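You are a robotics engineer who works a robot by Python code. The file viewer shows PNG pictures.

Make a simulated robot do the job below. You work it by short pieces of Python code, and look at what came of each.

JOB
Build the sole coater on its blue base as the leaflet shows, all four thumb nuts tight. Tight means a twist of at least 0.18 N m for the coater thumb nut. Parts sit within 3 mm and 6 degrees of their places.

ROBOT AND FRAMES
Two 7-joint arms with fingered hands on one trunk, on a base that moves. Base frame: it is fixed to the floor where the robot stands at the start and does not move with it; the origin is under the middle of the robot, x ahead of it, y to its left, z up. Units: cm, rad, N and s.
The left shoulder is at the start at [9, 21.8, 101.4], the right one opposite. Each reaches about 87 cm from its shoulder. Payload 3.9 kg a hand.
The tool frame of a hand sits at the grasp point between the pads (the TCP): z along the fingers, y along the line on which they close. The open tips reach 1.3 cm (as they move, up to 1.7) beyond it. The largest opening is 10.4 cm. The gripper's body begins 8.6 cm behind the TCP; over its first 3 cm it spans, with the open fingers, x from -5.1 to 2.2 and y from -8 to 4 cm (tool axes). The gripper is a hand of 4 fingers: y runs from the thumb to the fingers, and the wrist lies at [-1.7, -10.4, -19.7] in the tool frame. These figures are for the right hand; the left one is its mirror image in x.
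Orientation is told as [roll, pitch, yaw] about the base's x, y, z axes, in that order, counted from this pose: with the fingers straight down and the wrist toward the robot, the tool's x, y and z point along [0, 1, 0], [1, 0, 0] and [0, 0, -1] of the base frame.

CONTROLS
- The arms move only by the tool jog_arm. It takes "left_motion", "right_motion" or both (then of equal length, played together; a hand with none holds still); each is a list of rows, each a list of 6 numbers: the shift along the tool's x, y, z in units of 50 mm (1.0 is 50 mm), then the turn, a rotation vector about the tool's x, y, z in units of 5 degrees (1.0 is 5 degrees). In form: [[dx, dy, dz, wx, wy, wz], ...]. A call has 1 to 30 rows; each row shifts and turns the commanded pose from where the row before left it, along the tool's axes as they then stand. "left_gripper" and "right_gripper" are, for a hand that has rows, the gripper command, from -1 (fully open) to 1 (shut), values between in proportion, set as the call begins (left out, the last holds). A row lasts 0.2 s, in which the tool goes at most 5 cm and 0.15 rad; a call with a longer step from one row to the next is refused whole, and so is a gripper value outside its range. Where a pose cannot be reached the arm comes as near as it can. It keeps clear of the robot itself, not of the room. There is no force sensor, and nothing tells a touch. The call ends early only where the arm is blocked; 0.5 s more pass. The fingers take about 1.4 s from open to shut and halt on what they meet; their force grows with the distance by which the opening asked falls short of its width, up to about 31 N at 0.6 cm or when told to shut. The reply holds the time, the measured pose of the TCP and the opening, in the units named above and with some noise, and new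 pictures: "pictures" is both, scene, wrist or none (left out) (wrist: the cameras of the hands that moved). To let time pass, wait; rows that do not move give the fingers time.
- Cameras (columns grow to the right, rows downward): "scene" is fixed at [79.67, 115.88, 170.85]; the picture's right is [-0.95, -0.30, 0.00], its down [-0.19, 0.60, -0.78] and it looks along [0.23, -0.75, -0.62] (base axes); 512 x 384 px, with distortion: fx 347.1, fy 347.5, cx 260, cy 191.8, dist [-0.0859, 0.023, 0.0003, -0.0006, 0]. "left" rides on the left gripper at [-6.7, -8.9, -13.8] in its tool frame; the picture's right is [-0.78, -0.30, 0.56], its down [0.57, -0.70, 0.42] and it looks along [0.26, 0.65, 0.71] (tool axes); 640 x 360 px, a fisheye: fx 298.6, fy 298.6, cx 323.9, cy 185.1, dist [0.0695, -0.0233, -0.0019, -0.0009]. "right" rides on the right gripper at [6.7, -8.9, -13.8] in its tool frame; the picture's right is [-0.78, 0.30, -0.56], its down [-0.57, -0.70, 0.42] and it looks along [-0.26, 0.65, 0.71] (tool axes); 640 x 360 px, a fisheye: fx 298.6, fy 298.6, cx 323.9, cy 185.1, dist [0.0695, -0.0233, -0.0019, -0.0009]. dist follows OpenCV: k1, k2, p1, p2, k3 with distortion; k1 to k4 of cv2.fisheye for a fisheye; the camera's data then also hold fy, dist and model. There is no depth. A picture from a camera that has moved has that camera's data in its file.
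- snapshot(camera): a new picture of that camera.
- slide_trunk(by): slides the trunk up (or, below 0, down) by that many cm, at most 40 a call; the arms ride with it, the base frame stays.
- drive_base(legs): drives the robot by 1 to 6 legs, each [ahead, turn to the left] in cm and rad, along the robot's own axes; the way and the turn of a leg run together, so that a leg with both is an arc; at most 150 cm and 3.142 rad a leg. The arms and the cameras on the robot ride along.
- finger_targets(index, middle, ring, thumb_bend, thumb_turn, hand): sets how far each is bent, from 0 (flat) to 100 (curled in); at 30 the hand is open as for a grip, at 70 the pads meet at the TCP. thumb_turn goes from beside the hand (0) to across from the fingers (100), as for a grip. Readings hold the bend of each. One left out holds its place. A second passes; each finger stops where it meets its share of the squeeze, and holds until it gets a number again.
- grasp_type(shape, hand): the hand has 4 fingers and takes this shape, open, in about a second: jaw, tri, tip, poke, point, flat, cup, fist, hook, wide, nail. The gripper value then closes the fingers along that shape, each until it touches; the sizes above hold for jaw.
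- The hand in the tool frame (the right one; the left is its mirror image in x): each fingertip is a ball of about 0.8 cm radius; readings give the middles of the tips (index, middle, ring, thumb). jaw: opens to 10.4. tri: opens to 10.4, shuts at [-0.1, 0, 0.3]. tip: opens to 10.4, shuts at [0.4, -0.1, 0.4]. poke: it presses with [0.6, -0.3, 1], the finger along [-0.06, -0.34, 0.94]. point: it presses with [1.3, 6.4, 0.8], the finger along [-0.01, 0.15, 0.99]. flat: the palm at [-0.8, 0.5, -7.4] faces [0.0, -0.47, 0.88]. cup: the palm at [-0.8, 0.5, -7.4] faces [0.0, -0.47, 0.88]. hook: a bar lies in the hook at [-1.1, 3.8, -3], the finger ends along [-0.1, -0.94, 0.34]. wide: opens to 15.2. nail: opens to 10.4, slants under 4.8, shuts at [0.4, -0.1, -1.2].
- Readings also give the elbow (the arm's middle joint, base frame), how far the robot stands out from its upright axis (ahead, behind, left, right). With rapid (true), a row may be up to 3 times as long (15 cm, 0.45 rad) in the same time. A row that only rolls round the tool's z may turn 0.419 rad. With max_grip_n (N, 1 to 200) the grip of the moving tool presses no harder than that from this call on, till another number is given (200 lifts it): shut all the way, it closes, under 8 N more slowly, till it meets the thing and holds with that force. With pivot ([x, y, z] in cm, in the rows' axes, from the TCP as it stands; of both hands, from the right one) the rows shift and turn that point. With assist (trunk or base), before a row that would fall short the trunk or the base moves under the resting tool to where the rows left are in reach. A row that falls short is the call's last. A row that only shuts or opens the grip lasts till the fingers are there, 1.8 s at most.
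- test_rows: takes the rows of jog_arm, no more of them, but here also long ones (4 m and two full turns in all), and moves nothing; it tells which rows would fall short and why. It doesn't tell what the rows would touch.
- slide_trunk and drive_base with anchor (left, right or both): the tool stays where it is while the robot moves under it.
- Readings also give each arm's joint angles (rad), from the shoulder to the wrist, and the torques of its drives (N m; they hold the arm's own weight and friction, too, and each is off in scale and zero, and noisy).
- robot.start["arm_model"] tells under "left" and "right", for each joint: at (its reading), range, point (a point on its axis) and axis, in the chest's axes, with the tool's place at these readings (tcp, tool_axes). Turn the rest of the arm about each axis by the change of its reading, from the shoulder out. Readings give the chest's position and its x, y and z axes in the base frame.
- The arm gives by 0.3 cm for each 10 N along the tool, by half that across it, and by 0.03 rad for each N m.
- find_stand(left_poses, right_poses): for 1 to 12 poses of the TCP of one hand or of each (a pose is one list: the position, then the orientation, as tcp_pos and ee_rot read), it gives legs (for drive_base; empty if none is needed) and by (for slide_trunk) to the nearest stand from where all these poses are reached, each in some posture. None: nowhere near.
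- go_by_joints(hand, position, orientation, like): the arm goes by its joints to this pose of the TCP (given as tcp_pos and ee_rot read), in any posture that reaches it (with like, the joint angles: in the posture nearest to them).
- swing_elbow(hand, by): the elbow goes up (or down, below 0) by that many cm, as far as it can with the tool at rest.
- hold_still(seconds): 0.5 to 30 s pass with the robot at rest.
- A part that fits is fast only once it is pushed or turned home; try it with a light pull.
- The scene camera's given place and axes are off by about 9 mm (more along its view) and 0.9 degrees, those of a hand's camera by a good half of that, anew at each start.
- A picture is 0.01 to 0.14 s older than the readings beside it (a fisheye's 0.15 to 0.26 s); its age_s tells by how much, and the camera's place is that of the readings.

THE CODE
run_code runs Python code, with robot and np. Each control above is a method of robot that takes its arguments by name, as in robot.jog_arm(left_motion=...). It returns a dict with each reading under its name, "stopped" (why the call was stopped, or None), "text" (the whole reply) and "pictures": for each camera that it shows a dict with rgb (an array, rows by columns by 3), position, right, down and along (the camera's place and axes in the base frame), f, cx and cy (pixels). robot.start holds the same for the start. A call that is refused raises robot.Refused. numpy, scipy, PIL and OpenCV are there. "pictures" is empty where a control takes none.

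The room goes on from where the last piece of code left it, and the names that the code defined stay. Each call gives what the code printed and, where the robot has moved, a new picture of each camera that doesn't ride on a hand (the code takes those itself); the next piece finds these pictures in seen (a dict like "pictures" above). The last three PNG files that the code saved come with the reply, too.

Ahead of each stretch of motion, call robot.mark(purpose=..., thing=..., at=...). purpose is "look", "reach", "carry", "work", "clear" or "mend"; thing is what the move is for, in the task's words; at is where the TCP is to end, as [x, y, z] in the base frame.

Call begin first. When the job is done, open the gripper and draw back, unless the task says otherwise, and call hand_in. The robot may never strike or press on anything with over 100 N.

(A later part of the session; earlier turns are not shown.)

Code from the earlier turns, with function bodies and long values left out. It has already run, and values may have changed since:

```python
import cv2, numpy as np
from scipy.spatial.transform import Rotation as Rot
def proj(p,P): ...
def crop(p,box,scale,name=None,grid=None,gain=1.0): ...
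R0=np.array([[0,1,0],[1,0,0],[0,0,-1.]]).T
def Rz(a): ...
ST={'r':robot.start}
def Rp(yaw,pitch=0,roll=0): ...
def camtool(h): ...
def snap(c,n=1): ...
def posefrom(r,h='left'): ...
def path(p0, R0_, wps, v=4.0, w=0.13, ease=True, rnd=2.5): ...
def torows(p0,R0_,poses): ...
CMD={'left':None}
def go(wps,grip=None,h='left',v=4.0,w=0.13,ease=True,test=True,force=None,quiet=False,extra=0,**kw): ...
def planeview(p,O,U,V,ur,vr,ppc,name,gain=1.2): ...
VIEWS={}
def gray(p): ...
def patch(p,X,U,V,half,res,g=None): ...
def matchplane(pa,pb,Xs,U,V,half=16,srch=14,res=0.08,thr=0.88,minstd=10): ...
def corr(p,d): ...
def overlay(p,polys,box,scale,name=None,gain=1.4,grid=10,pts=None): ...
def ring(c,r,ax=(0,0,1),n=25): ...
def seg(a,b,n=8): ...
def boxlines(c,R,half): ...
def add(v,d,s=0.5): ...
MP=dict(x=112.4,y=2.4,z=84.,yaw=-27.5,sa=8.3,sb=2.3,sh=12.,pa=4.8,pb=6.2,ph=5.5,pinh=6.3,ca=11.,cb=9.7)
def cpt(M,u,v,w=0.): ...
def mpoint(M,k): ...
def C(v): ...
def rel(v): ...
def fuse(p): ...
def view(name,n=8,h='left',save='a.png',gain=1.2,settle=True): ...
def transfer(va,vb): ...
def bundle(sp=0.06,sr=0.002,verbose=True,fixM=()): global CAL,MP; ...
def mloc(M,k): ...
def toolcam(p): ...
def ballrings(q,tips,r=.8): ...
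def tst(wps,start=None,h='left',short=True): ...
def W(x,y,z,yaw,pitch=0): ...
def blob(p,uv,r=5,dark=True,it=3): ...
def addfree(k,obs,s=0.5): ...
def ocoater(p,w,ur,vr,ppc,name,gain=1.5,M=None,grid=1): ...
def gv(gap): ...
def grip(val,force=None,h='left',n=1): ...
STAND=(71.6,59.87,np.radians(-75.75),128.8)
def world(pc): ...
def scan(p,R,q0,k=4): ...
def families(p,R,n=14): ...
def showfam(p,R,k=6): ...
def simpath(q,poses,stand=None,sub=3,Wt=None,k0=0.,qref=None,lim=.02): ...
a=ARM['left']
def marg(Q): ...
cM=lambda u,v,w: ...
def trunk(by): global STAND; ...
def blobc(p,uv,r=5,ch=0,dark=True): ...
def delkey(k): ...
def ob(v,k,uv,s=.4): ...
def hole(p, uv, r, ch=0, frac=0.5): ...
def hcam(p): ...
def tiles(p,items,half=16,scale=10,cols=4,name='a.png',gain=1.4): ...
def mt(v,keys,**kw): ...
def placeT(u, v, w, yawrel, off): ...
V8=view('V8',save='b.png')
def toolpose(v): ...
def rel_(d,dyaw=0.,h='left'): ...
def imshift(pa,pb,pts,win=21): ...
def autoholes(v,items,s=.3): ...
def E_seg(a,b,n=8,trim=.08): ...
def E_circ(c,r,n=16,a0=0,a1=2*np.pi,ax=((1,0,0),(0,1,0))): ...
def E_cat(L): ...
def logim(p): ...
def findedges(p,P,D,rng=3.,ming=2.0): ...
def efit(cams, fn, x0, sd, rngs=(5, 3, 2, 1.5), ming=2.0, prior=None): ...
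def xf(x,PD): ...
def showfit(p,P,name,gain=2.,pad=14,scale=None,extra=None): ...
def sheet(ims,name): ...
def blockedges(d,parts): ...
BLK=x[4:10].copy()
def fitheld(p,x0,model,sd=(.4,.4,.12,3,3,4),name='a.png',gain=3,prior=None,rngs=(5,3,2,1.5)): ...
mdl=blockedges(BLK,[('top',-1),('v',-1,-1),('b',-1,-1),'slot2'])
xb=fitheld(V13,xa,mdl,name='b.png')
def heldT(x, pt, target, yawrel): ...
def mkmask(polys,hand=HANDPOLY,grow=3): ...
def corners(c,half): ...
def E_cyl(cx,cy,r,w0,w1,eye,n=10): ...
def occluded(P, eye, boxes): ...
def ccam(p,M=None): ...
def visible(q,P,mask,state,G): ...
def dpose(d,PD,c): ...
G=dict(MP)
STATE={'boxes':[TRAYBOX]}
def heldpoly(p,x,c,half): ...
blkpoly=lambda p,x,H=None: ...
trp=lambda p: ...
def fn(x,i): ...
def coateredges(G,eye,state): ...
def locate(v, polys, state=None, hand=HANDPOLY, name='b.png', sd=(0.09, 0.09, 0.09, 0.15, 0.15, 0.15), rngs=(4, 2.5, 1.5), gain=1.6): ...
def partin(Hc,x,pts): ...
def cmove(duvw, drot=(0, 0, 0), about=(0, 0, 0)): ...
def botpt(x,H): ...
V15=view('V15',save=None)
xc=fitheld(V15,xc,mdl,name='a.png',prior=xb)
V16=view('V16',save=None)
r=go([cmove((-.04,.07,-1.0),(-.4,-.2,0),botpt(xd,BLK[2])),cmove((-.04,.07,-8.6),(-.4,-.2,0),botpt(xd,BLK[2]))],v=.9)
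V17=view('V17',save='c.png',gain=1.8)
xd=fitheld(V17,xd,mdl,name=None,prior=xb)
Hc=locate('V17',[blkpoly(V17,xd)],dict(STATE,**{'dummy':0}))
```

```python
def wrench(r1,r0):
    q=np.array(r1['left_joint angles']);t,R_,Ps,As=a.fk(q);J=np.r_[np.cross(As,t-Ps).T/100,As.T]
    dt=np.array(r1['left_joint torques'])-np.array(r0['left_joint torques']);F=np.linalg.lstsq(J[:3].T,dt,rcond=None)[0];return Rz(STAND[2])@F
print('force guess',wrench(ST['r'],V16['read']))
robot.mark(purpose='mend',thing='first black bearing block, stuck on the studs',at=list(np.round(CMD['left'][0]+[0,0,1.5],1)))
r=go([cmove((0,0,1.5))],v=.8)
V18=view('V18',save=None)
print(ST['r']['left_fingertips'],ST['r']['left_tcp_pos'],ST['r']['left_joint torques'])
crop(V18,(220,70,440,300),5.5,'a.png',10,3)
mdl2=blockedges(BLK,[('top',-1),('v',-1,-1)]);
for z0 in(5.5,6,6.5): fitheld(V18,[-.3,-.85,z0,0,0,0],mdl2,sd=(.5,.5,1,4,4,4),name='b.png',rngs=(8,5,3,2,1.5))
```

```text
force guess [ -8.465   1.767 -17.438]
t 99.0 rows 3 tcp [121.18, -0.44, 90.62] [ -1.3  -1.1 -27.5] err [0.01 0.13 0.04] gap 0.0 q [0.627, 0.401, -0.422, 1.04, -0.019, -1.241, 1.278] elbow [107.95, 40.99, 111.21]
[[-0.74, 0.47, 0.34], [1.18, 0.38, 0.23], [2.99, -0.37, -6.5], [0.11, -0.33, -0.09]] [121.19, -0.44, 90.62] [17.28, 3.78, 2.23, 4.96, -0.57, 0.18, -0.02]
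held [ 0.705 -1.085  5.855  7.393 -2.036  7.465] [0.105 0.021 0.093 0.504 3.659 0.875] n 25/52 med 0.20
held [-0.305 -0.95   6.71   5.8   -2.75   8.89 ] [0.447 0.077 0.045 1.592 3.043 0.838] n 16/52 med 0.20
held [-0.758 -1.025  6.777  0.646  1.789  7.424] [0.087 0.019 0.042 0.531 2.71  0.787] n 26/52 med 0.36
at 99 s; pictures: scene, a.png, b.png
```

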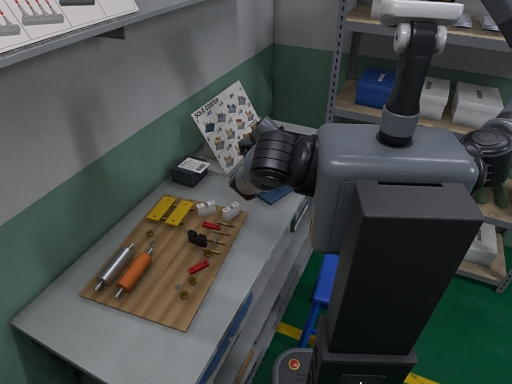

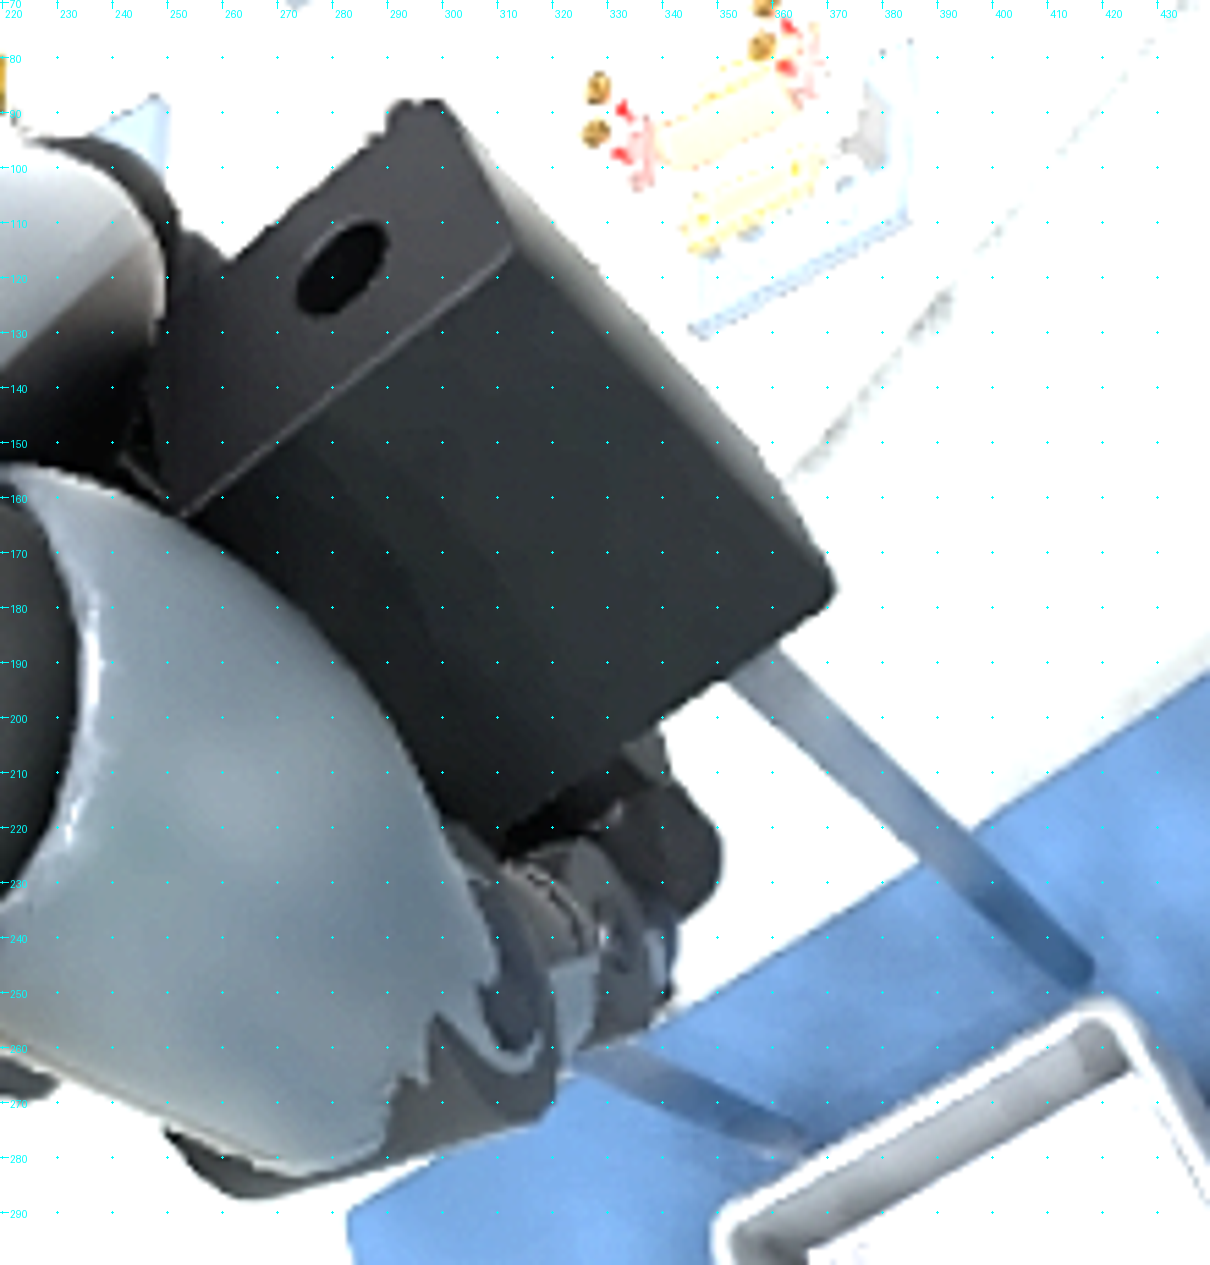

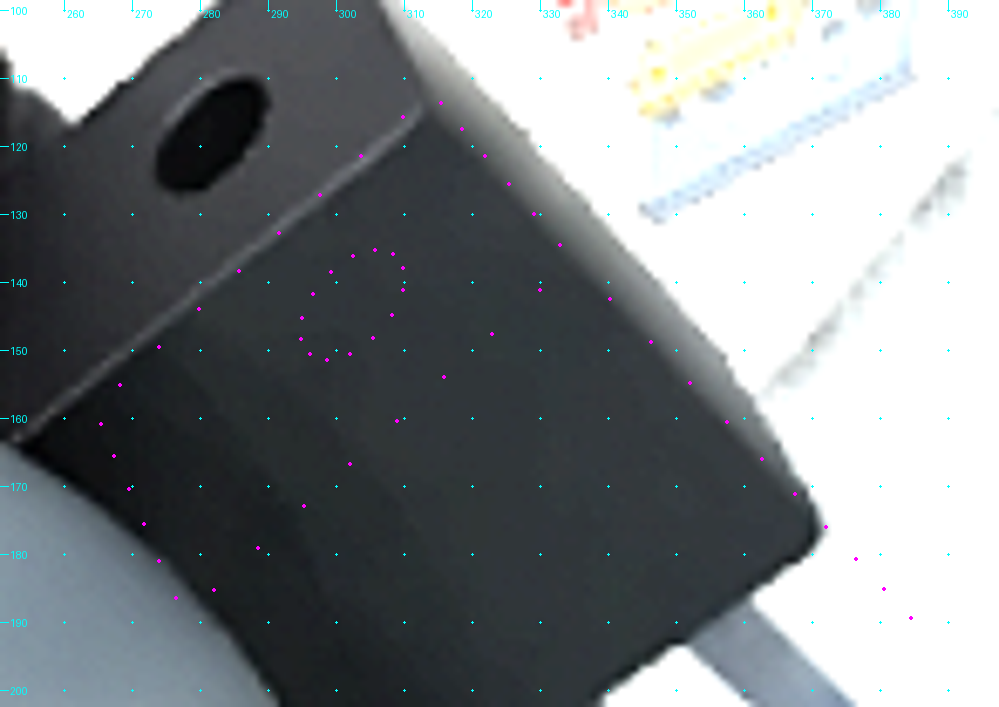

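```python
Hc=locate('V18',[np.array([(245,85),(305,80),(378,175),(310,230),(245,165)])],name=None)
def camC(v):
    q=hcam(VIEWS[v]);t,R=VIEWS[v]['H'];q['position']=t+R@q['position']
    for k in('right','down','along'): q[k]=R@q[k]
    return q
q=camC('V18');print(Hc[0],Rot.from_matrix(Hc[1]).as_euler('xyz',degrees=True))
for w_ in np.arange(12,15.1,.5): print(w_,proj(q,[G['sa'],-G['sb'],w_]),proj(q,[G['sa']-BLK[0],-BLK[1],w_-BLK[2]]))
mdl2=E_cat([blockedges(BLK,[('top',-1),('v',-1,-1),('b',-1,-1)])])
ws=np.arange(12,15.5,.05);w0=ws[np.argmin([np.linalg.norm(proj(q,[G['sa'],-G['sb'],w_])-[281.5,118]) for w_ in ws])]
x,s_,info=efit([q],lambda x,i:xf(x,mdl2),[G['sa'],0,w0,0,0,0],(.3,.3,.5,3,3,3));print(x,s_,info)
showfit(q,xf(x,mdl2)[0],'a.png',3)
```

```text
base shift [-0.061  0.033 -0.049 -0.063  0.047  0.021] sd [0.014 0.007 0.035 0.078 0.117 0.061] n 109/109 med 0.15
[9.045 0.883 6.889] [-1.249 -1.256  0.278]
12.0 [325.849 161.922] [396.986 207.755]
12.5 [319.083 155.641] [393.32  203.713]
13.0 [311.92  149.004] [389.434 199.441]
13.5 [304.337 141.995] [385.312 194.921]
14.0 [296.313 134.595] [380.933 190.133]
14.5 [287.827 126.788] [376.277 185.058]
15.0 [278.86  118.561] [371.321 179.674]
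[ 8.515 -0.108 15.013  0.175 -2.295  0.934] [0.028 0.009 0.021 0.28  0.195 0.466] n 62/62 med 0.19
at 99 s; pictures: a.png
```

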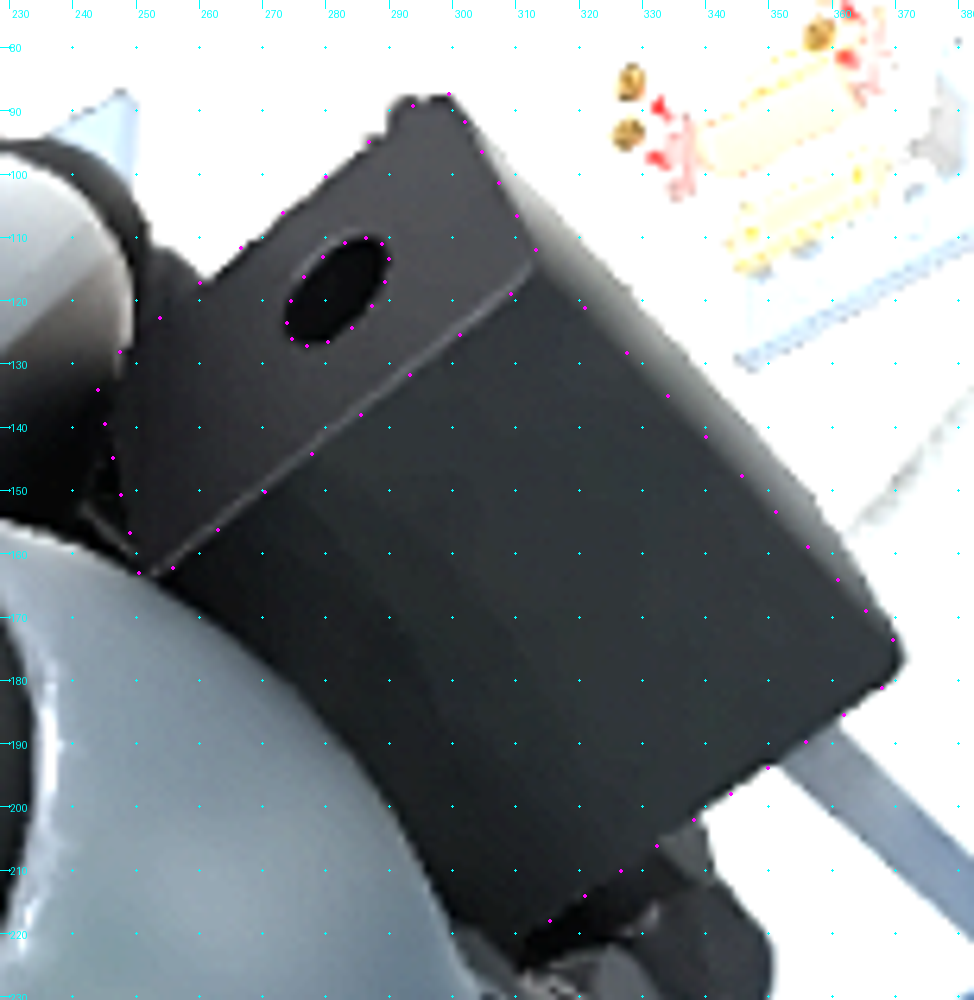

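```python
def sideview(q,c,name,wr=(8.5,12.2),half=1.,ppc=220,gain=1.3):
    d=np.array([c[0],c[1],0])-q['position'];d[2]=0;d/=np.linalg.norm(d);U_=np.array([d[1],-d[0],0])
    return planeview(q,np.array([c[0],c[1],wr[1]]),U_,np.array([0,0,-1.]),(-half,half),(0,wr[1]-wr[0]),ppc,name,gain)
ims=[sideview(ccam(C(v)),(-G['sa'],G['sb']),'t.png') for v in('V8','V9')]
sheet(ims+[crop(V8,(390,20,455,110),9,None,10,1.3)],'a.png')
```

```text
at 99 s; pictures: t.png, a.png
```

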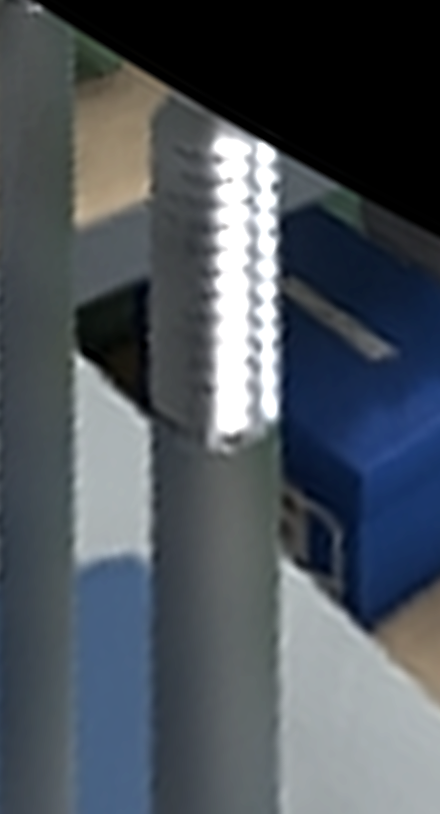

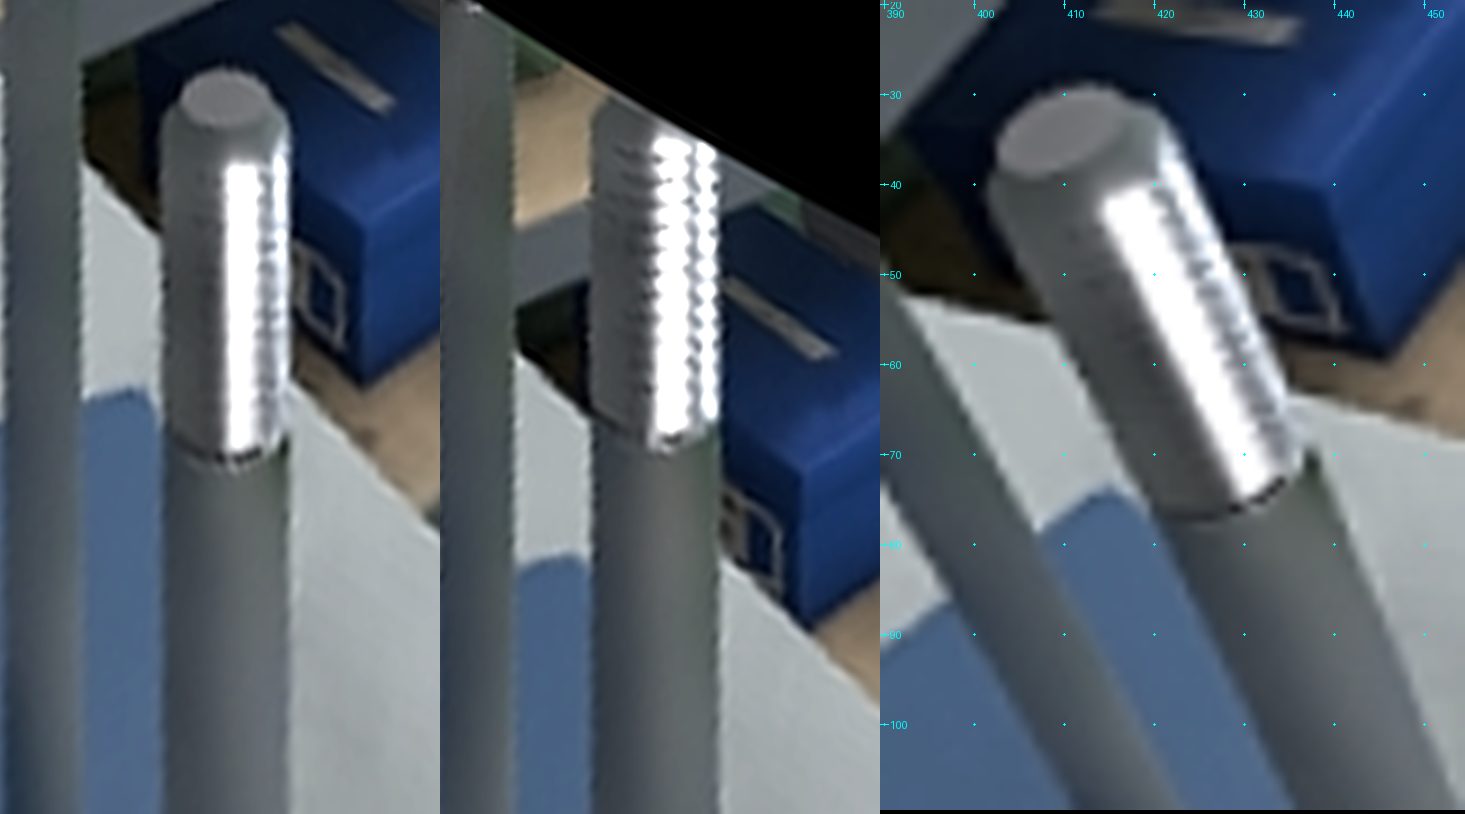

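```python
r=grip(gv(1.2))
r=go([cmove((-.25,.3,.8))],v=.4)
V19=view('V19',save='c.png',gain=1.8)
Hc=locate('V19',[np.array([(245,85),(305,80),(395,195),(310,240),(245,165)])],name=None)
q=camC('V19')
x,s_,info=efit([q],lambda x,i:xf(x,mdl2),x,(.3,.3,.5,3,3,3));print(x,s_,info,Hc[0])
showfit(q,xf(x,mdl2)[0],'a.png',3)
```

```text
t 101.0 gap 1.0 tips [[-0.78, 1.28, 0.41], [1.13, 1.42, 0.39], [3.04, -0.7, -5.01], [0.02, -1.4, 0.33]] bend [65.0, 65.0, 93.0, 66.0, 100.0] tcp [121.02, -0.36, 90.76] None
t 102.2 rows 4 tcp [121.0, -0.26, 91.29] [ -1.1  -1.  -27.3] err [-0.09 -0.07 -0.09] gap 1.13 q [0.62, 0.405, -0.415, 1.075, -0.017, -1.272, 1.269] elbow [107.94, 41.34, 111.24]
base shift [-0.012  0.003 -0.066 -0.107  0.025 -0.042] sd [0.018 0.01  0.028 0.087 0.116 0.056] n 105/106 med 0.16
[ 8.594 -0.088 14.992 -0.034 -0.648  1.954] [0.027 0.01  0.022 0.376 0.196 0.506] n 62/62 med 0.13 [8.721 1.056 7.624]
at 103 s; pictures: scene, c.png, a.png
```

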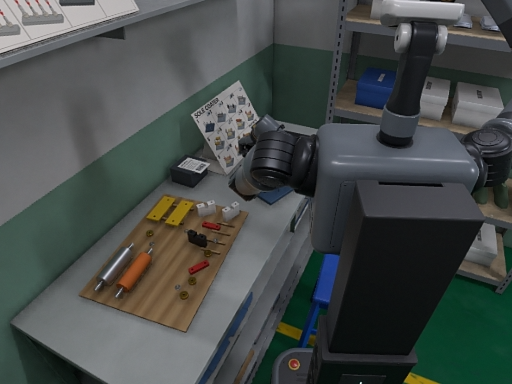

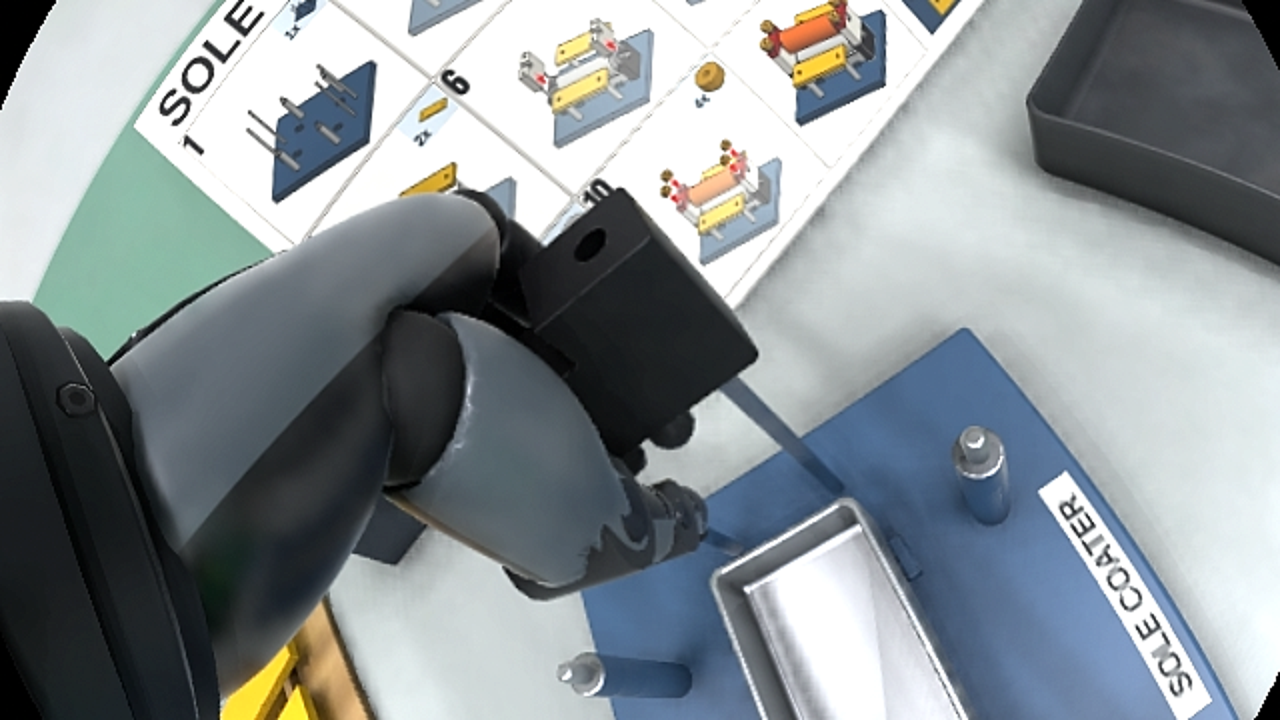

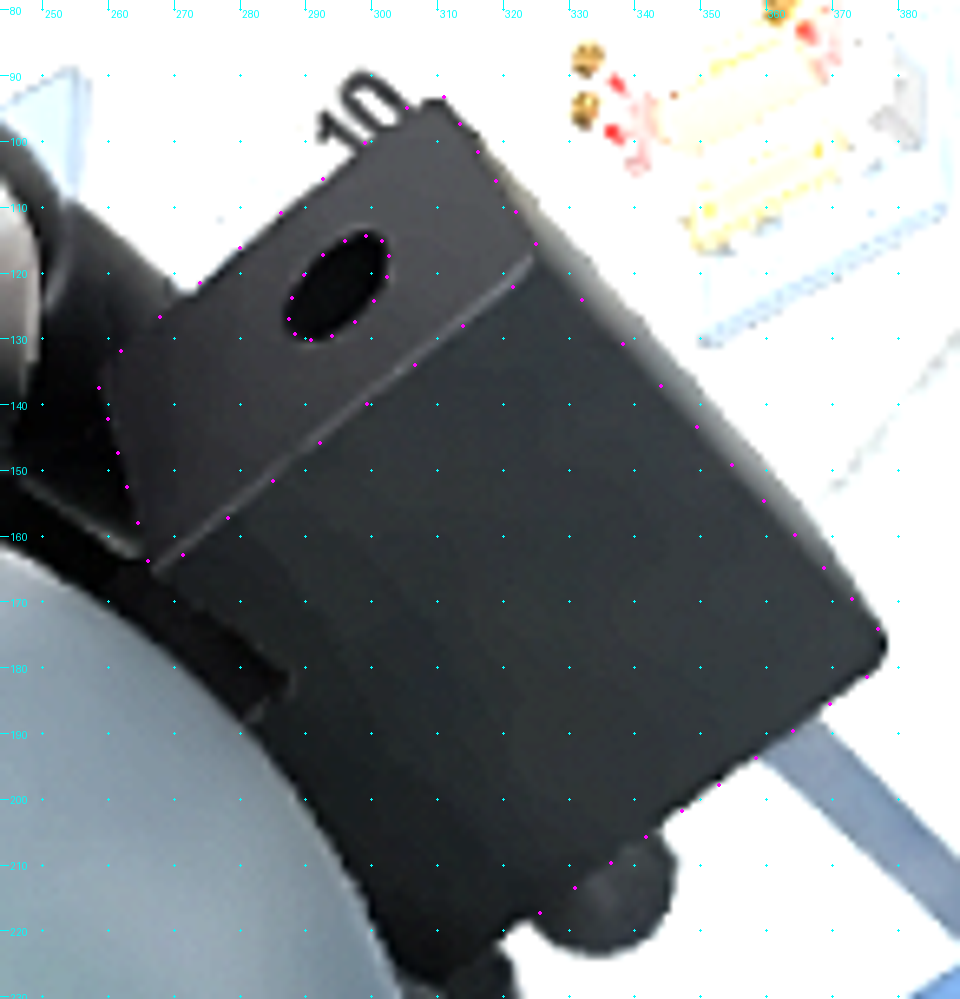

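```python
def toH(v,tH,yawrel=0.,rp=(0,0)):
    # command that brings the H frame (as measured in view v) to tH / given angles in the coater frame
    t,R=VIEWS[v]['H'];pc,Rc_=VIEWS[v]['cmd'];Rm=Rz(np.radians(MP['yaw']));Rn=Rot.from_euler('xyz',[rp[0],rp[1],yawrel],degrees=True).as_matrix()
    return (pc+Rm@(np.array(tH)-t),Rm@Rn@R.T@Rm.T@Rc_)
r=grip(gv(3.1))
r=go([toH('V19',(8.75,1.15,11),.5,(-.5,-.5)),toH('V19',(8.75,1.0,13.45),.5,(-.3,-.3))],v=1.5)
r=grip(1,10)
V20=view('V20',save='c.png',gain=1.8)
xd=fitheld(V20,[-.1,-1.1,1.5,0,0,0],mdl,name='a.png',sd=(.4,.4,.3,3,3,4))
Hc=locate('V20',[blkpoly(V20,xd)])
print(partin(Hc,xd,[(0,-BLK[4],-BLK[2]),(0,BLK[4],-BLK[2])]))
```

```text
t 103.7 gap 2.93 tips [[-0.93, 2.37, 0.42], [1.12, 2.31, 0.37], [2.98, -0.64, -5.42], [-0.06, -2.3, 0.25]] bend [58.0, 58.0, 95.0, 59.0, 100.0] tcp [121.0, -0.23, 91.31] None
t 105.1 rows 5 tcp [121.05, -0.06, 97.11] [ -0.5  -0.3 -27.4] err [-0.04  0.19 -0.09] gap 2.93 q [0.653, 0.45, -0.386, 1.199, 0.037, -1.421, 1.208] elbow [109.08, 40.73, 112.37]
t 106.2 gap 1.54 tips [[-0.84, 1.46, 0.29], [1.09, 1.39, 0.4], [2.98, -0.68, -5.53], [-0.03, -1.81, 0.32]] bend [65.0, 65.0, 96.0, 63.0, 100.0] tcp [121.07, -0.08, 97.08] None
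held [-0.143 -1.267  1.579  1.682  0.193  0.326] [0.033 0.013 0.045 0.446 0.215 0.506] n 67/67 med 0.19
base shift [ 0.014  0.03  -0.048 -0.064  0.034 -0.05 ] sd [0.029 0.02  0.038 0.099 0.121 0.057] n 127/130 med 0.22
(array([[ 8.658, -2.324, 10.494],
       [ 8.595,  2.26 , 10.601]]), array([ 1.338, -0.167,  0.782]))
at 107 s; pictures: scene, c.png, a.png, b.png
```

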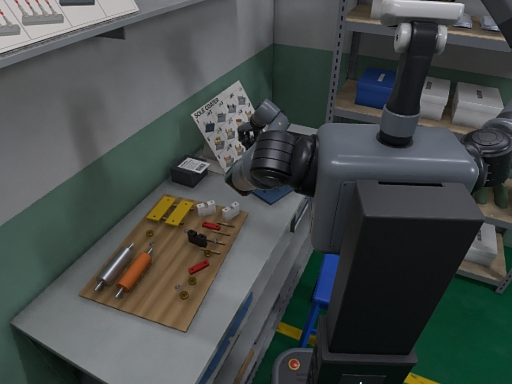

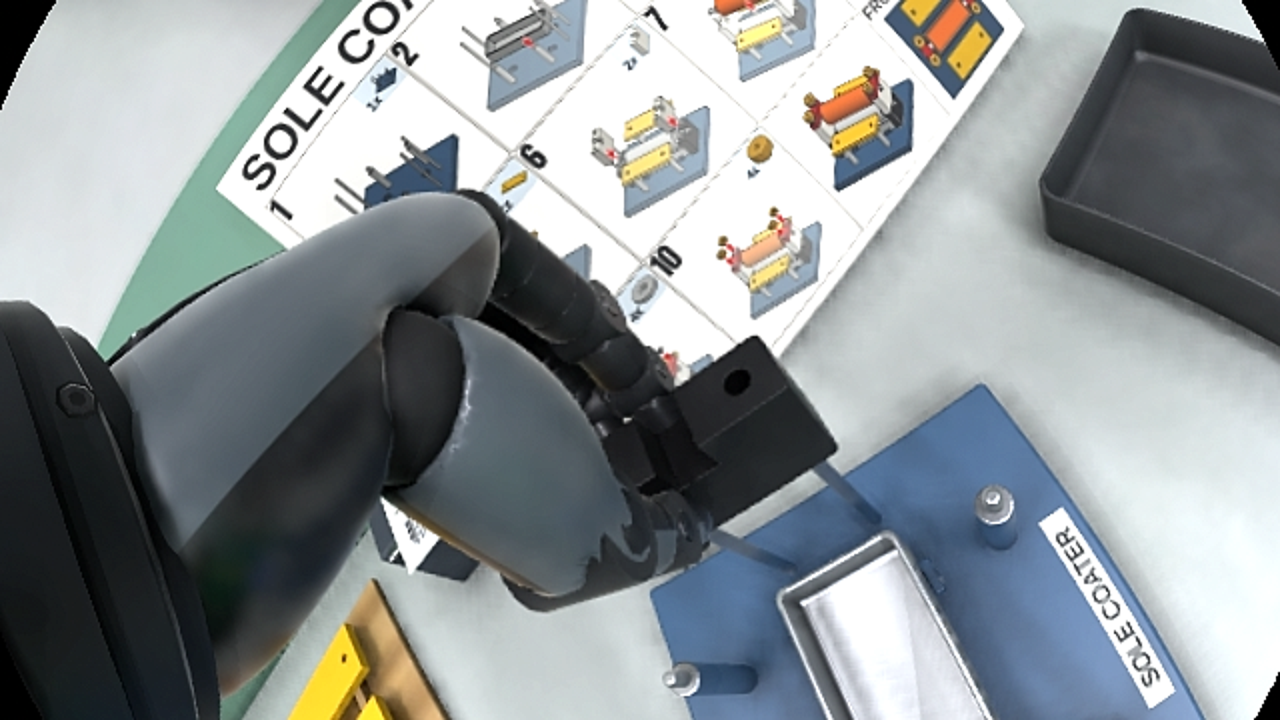

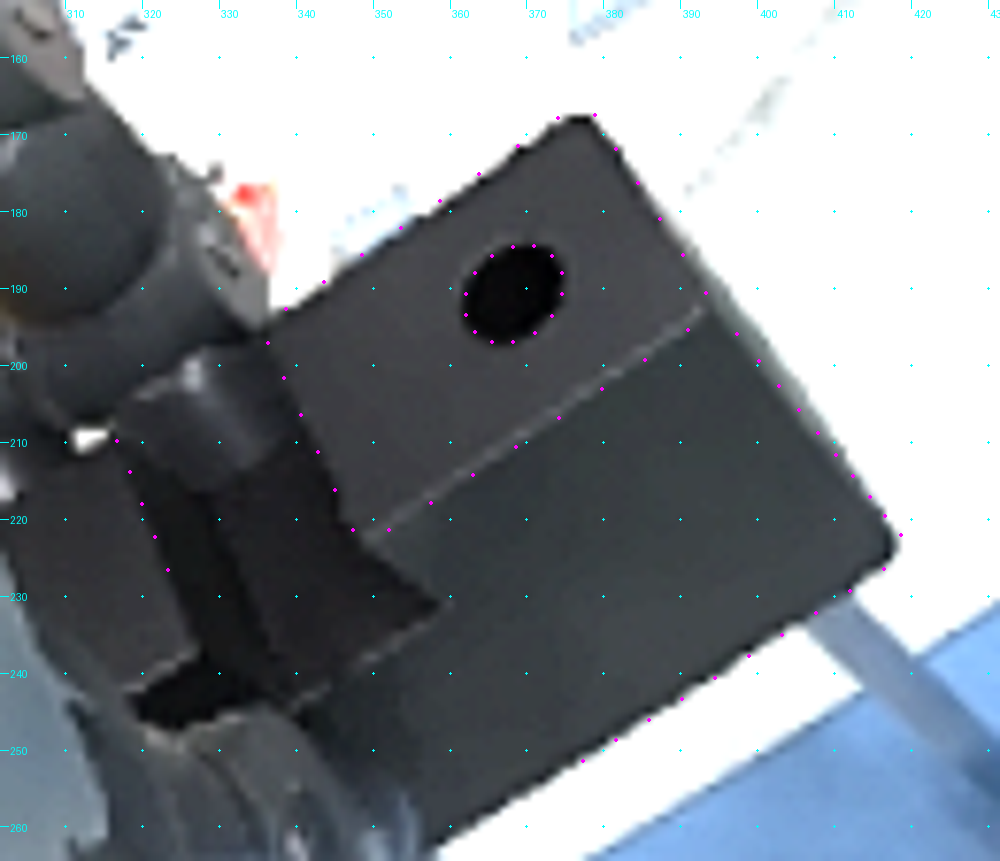

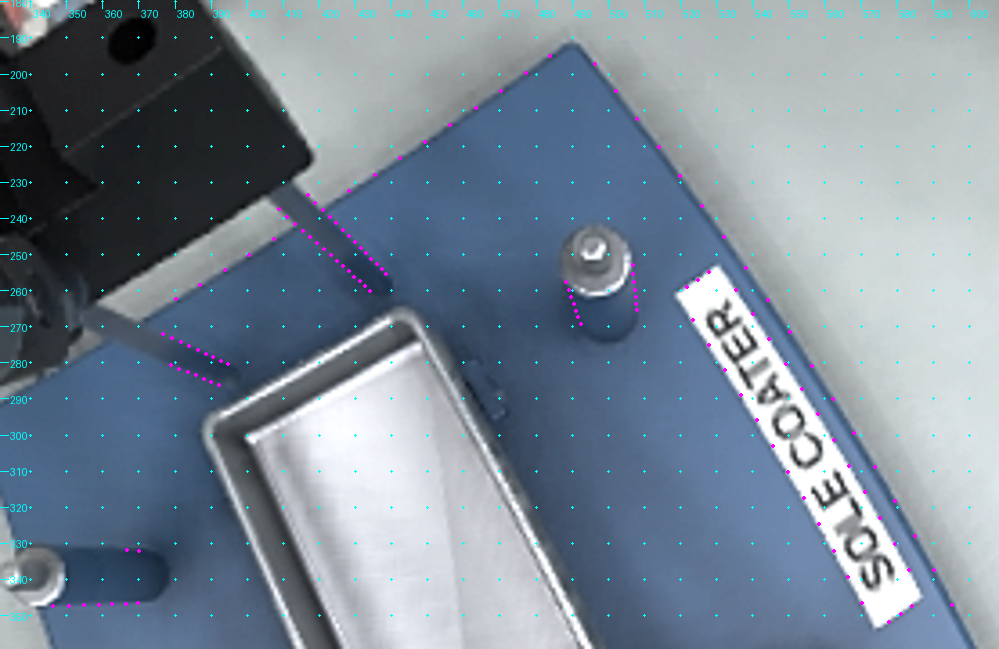

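```python
def blkcheck(v,x0,model=None,H=None,prior=None,state=None,name='a.png',sd=(.4,.4,.3,1.5,1.5,3),bname='b.png'):
    H=H or BLK[2];p=VIEWS[v];x=fitheld(p,x0,model or mdl,name=name,sd=sd,prior=prior)
    Hc=locate(v,[blkpoly(p,x,H)],state,name=bname);P,ang=partin(Hc,x,[(0,-BLK[4],-H),(0,BLK[4],-H),(0,0,0)])
    print('bottom centre',P[:2].mean(0),'top centre',P[2],'angles',ang,'hand',Hc[0]);return x,P,ang
b=botpt(xd,BLK[2])
r=go([cmove((.05,0,-.25),(0,0,-.8),b),cmove((.05,.2,-.3),(0,0,-.8),b),cmove((.05,.1,-.5),(0,0,-.8),b)],v=.1)
V21=view('V21',save=None)
xd,P,ang=blkcheck('V21',xd)
print(wrench(ST['r'],V20['read']))
```

```text
t 109.2 rows 8 tcp [121.04, -0.21, 96.55] [ -0.5  -0.5 -27.8] err [-0.15 -0.01 -0.15] gap 1.35 q [0.644, 0.449, -0.389, 1.199, 0.033, -1.408, 1.204] elbow [109.05, 40.37, 112.03]
held [-0.178 -1.28   1.544  1.857 -1.165 -0.255] [0.032 0.013 0.046 0.428 0.214 0.478] n 67/67 med 0.18
base shift [ 0.054 -0.029 -0.045 -0.114  0.029 -0.075] sd [0.027 0.02  0.036 0.1   0.119 0.056] n 125/126 med 0.16
bottom centre [ 8.605  0.003 10.013] top centre [ 8.482 -0.12  14.425] angles [ 1.599 -1.588 -0.305] hand [ 8.673  1.153 12.876]
[-2.076  1.264 -0.03 ]
at 110 s; pictures: scene, a.png, b.png
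```

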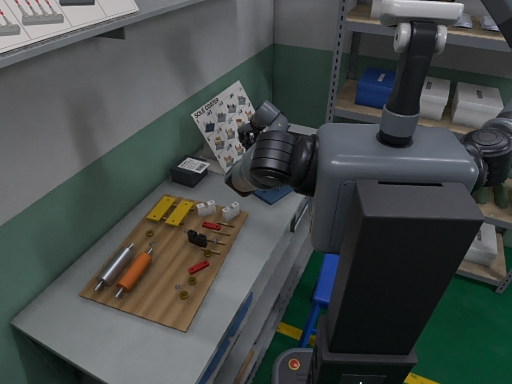

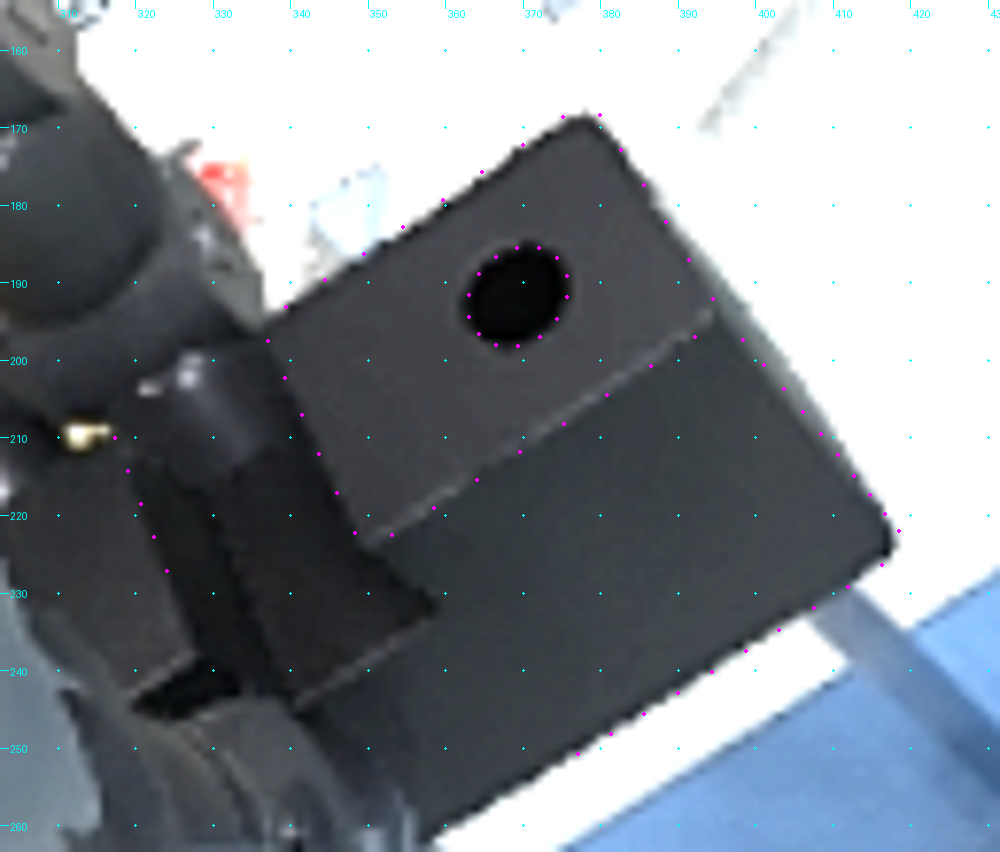

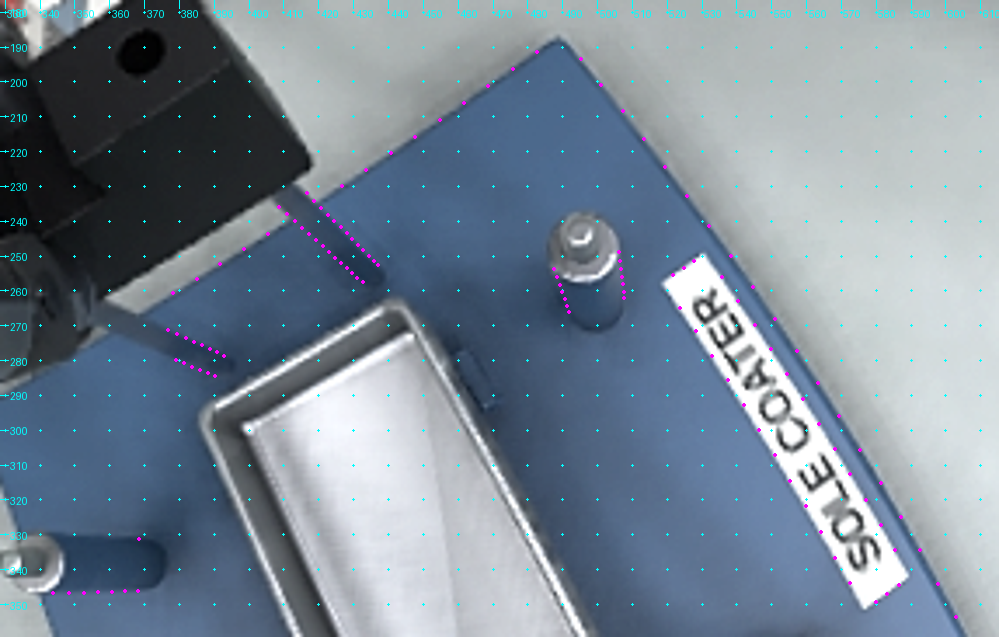

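```python
robot.mark(purpose='carry',thing='first black bearing block',at=list(np.round(cM(8.8,1.2,4.4),1)))
r=go([cmove((.13,.05,-.5),(-.7,0,0)),cmove((.13,.05,-3),(-.7,0,0))],v=.7)
V22=view('V22',save=None)
xd,P,ang=blkcheck('V22',xd,bname=None)
print(wrench(ST['r'],V21['read']))
```

```text
t 111.2 rows 6 tcp [121.24, -0.03, 93.74] [ -1.1  -0.2 -28. ] err [-0.09  0.19  0.04] gap 1.33 q [0.625, 0.435, -0.4, 1.143, 0.021, -1.332, 1.23] elbow [108.66, 41.23, 111.18]
held [-0.194 -1.237  1.606  1.084 -0.263  0.438] [0.027 0.011 0.039 0.382 0.203 0.445] n 67/67 med 0.15
base shift [ 0.031  0.028 -0.055  0.019  0.044 -0.132] sd [0.023 0.02  0.039 0.121 0.12  0.055] n 95/98 med 0.16
bottom centre [8.68  0.067 7.269] top centre [ 8.629  0.069 11.684] angles [-0.022 -0.668  0.326] hand [ 8.837  1.274 10.055]
[ 2.984 -1.068  0.289]
at 112 s; pictures: scene, a.png
```

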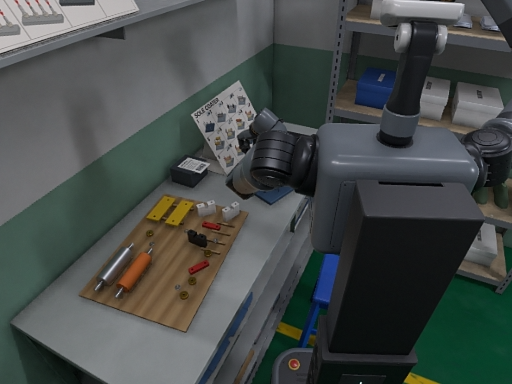

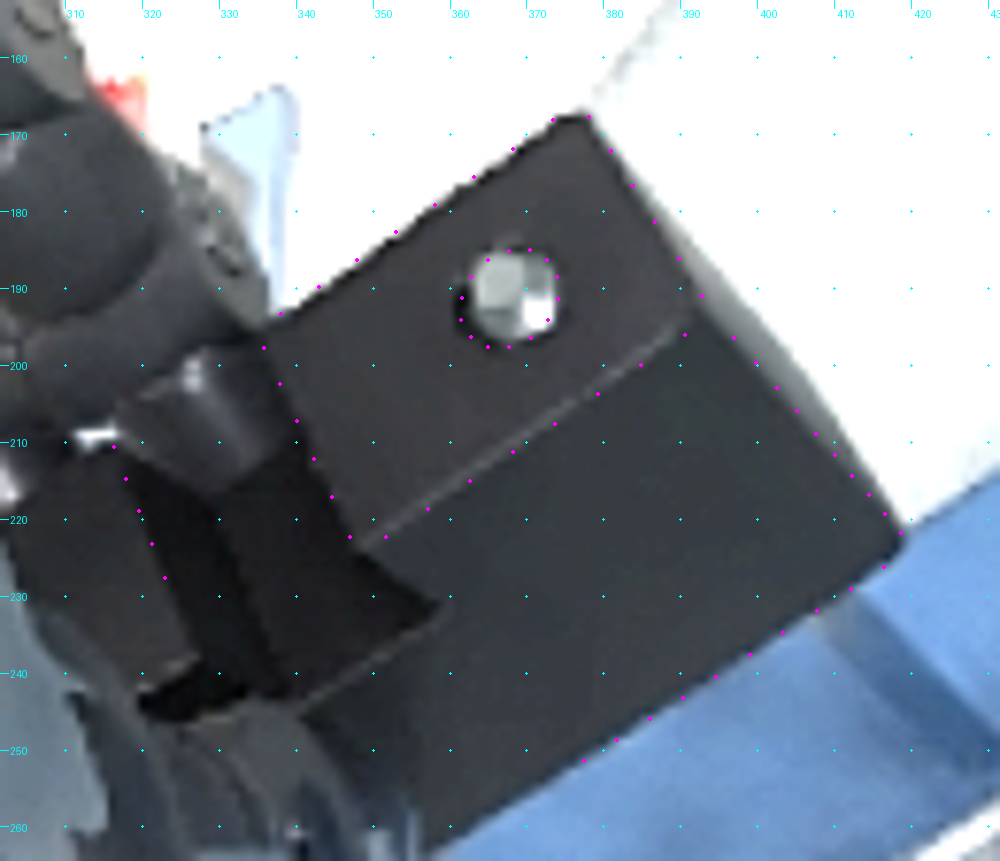

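```python
r=go([cmove((0,-.05,-1)),cmove((0,-.06,-5.85))],v=1.0)
V23=view('V23',save=None)
xd,P,ang=blkcheck('V23',xd,bname=None,name=None)
print(wrench(ST['r'],V22['read']))
if P[:2,2].mean()<1.8:
    robot.mark(purpose='clear',thing='first black bearing block',at=list(np.round(CMD['left'][0]+[0,0,11],1)))
    r=grip(gv(2.9))
    V24=view('V24',save='a.png',gain=1.8,settle=False)
```

```text
t 113.5 rows 7 tcp [121.07, -0.18, 87.77] [ -1.1  -0.4 -28. ] err [-0.23  0.09 -0.08] gap 1.33 q [0.627, 0.384, -0.445, 0.965, -0.016, -1.175, 1.295] elbow [107.15, 41.01, 111.02]
held [-0.16  -1.244  1.595  1.039 -1.502 -0.609] [0.03  0.015 0.051 0.396 0.233 0.57 ] n 65/67 med 0.22
base shift [ 0.     0.011 -0.077 -0.096  0.047 -0.094] sd [0.011 0.008 0.038 0.1   0.118 0.058] n 75/75 med 0.15
bottom centre [ 8.773 -0.087  1.33 ] top centre [ 8.621 -0.088  5.743] angles [ 0.045 -1.974 -0.728] hand [8.797 1.128 4.129]
[-1.535 -0.081 -1.016]
t 115.3 gap 2.82 tips [[-0.91, 2.36, 0.35], [1.17, 2.22, 0.41], [3.03, -0.66, -5.69], [-0.01, -2.27, 0.26]] bend [58.0, 59.0, 96.0, 59.0, 100.0] tcp [121.04, -0.19, 87.8] None
at 115 s; pictures: scene, a.png
```

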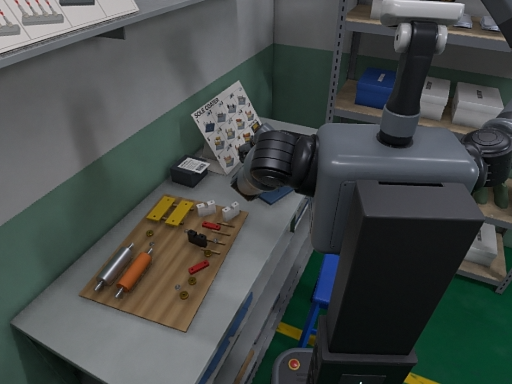

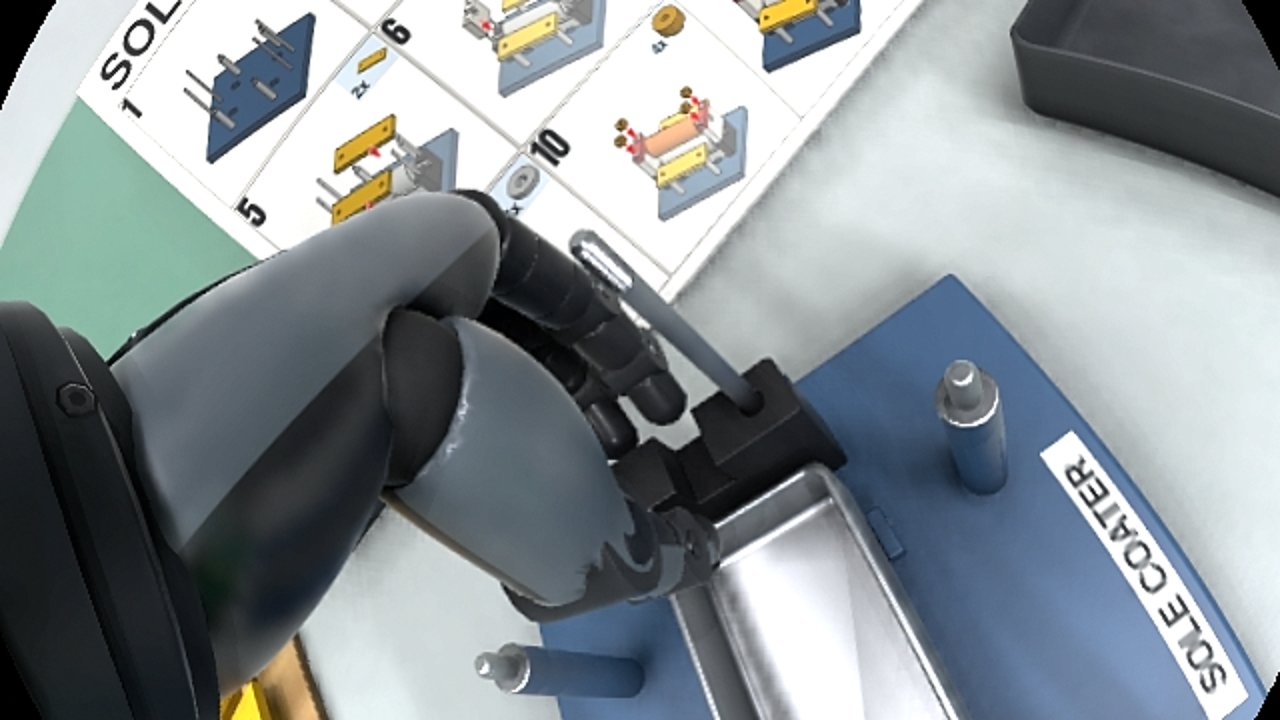

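```python
Hc=locate('V24',[np.array([(280,110),(300,110),(425,190),(425,235),(300,260)])],name=None)
q=camC('V24');m_=blockedges(BLK,[('top',-1),('v',-1,-1)])
x,s_,info=efit([q],lambda x,i:xf(x,m_),[G['sa'],0,4.45,0,0,0],(.1,.1,.5,.5,.5,1));print(x,s_,info)
showfit(q,xf(x,m_)[0],'b.png',3)
def graspT(c,yaw,off):
    return (np.array(c,float)-Rz(np.radians(yaw))@np.array(off,float),Rp(yaw))
g=graspT((125.48,44.5,87.41),-101,(0,-1.15,1.45))
up=rel_([0,0,11.5])
w_=[up,W(123,20,99,-62),(g[0]+[0,-1,7],g[1]),(g[0]+[0,0,4.5],g[1])]
Q,E=simpath(ST['r']['left_joint angles'],path(*CMD['left'],w_+[g]));print(marg(Q),E.max(),world(a.fk(Q[-1])[2][3]))
if abs(x[2]-4.42)<.2:
    r=go([up],v=3.5)
    robot.mark(purpose='reach',thing='second black bearing block',at=list(np.round(g[0],1)))
    r=go(w_[1:],grip=gv(3.4))
    V25=view('V25',save='a.png',gain=1.6)
```

```text
base shift [ 0.001  0.012 -0.074  0.066 -0.005 -0.079] sd [0.011 0.011 0.041 0.124 0.121 0.059] n 69/70 med 0.16
[ 8.624  0.011  4.54  -0.104 -0.147  0.288] [0.044 0.014 0.067 0.335 0.442 0.453] n 49/52 med 0.20
(np.float64(0.3092717843705487), np.int64(1)) 1.7709066663745355e-08 [108.861  80.109 116.416]
t 116.9 rows 5 tcp [121.12, -0.21, 99.19] [ -1.1  -0.4 -28. ] err [-0.18  0.06 -0.16] gap 2.84 q [0.656, 0.464, -0.363, 1.25, 0.051, -1.457, 1.18] elbow [109.4, 40.88, 112.42]
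t 119.9 rows 13 tcp [126.45, 44.33, 90.51] [   0.    -0.2 -101.1] err [-0.16  0.05  0.05] gap 3.25 q [-0.857, 0.789, 0.489, 2.089, 1.433, -0.941, -0.787] elbow [109.07, 81.65, 118.68]
at 120 s; pictures: scene, b.png, a.png
```

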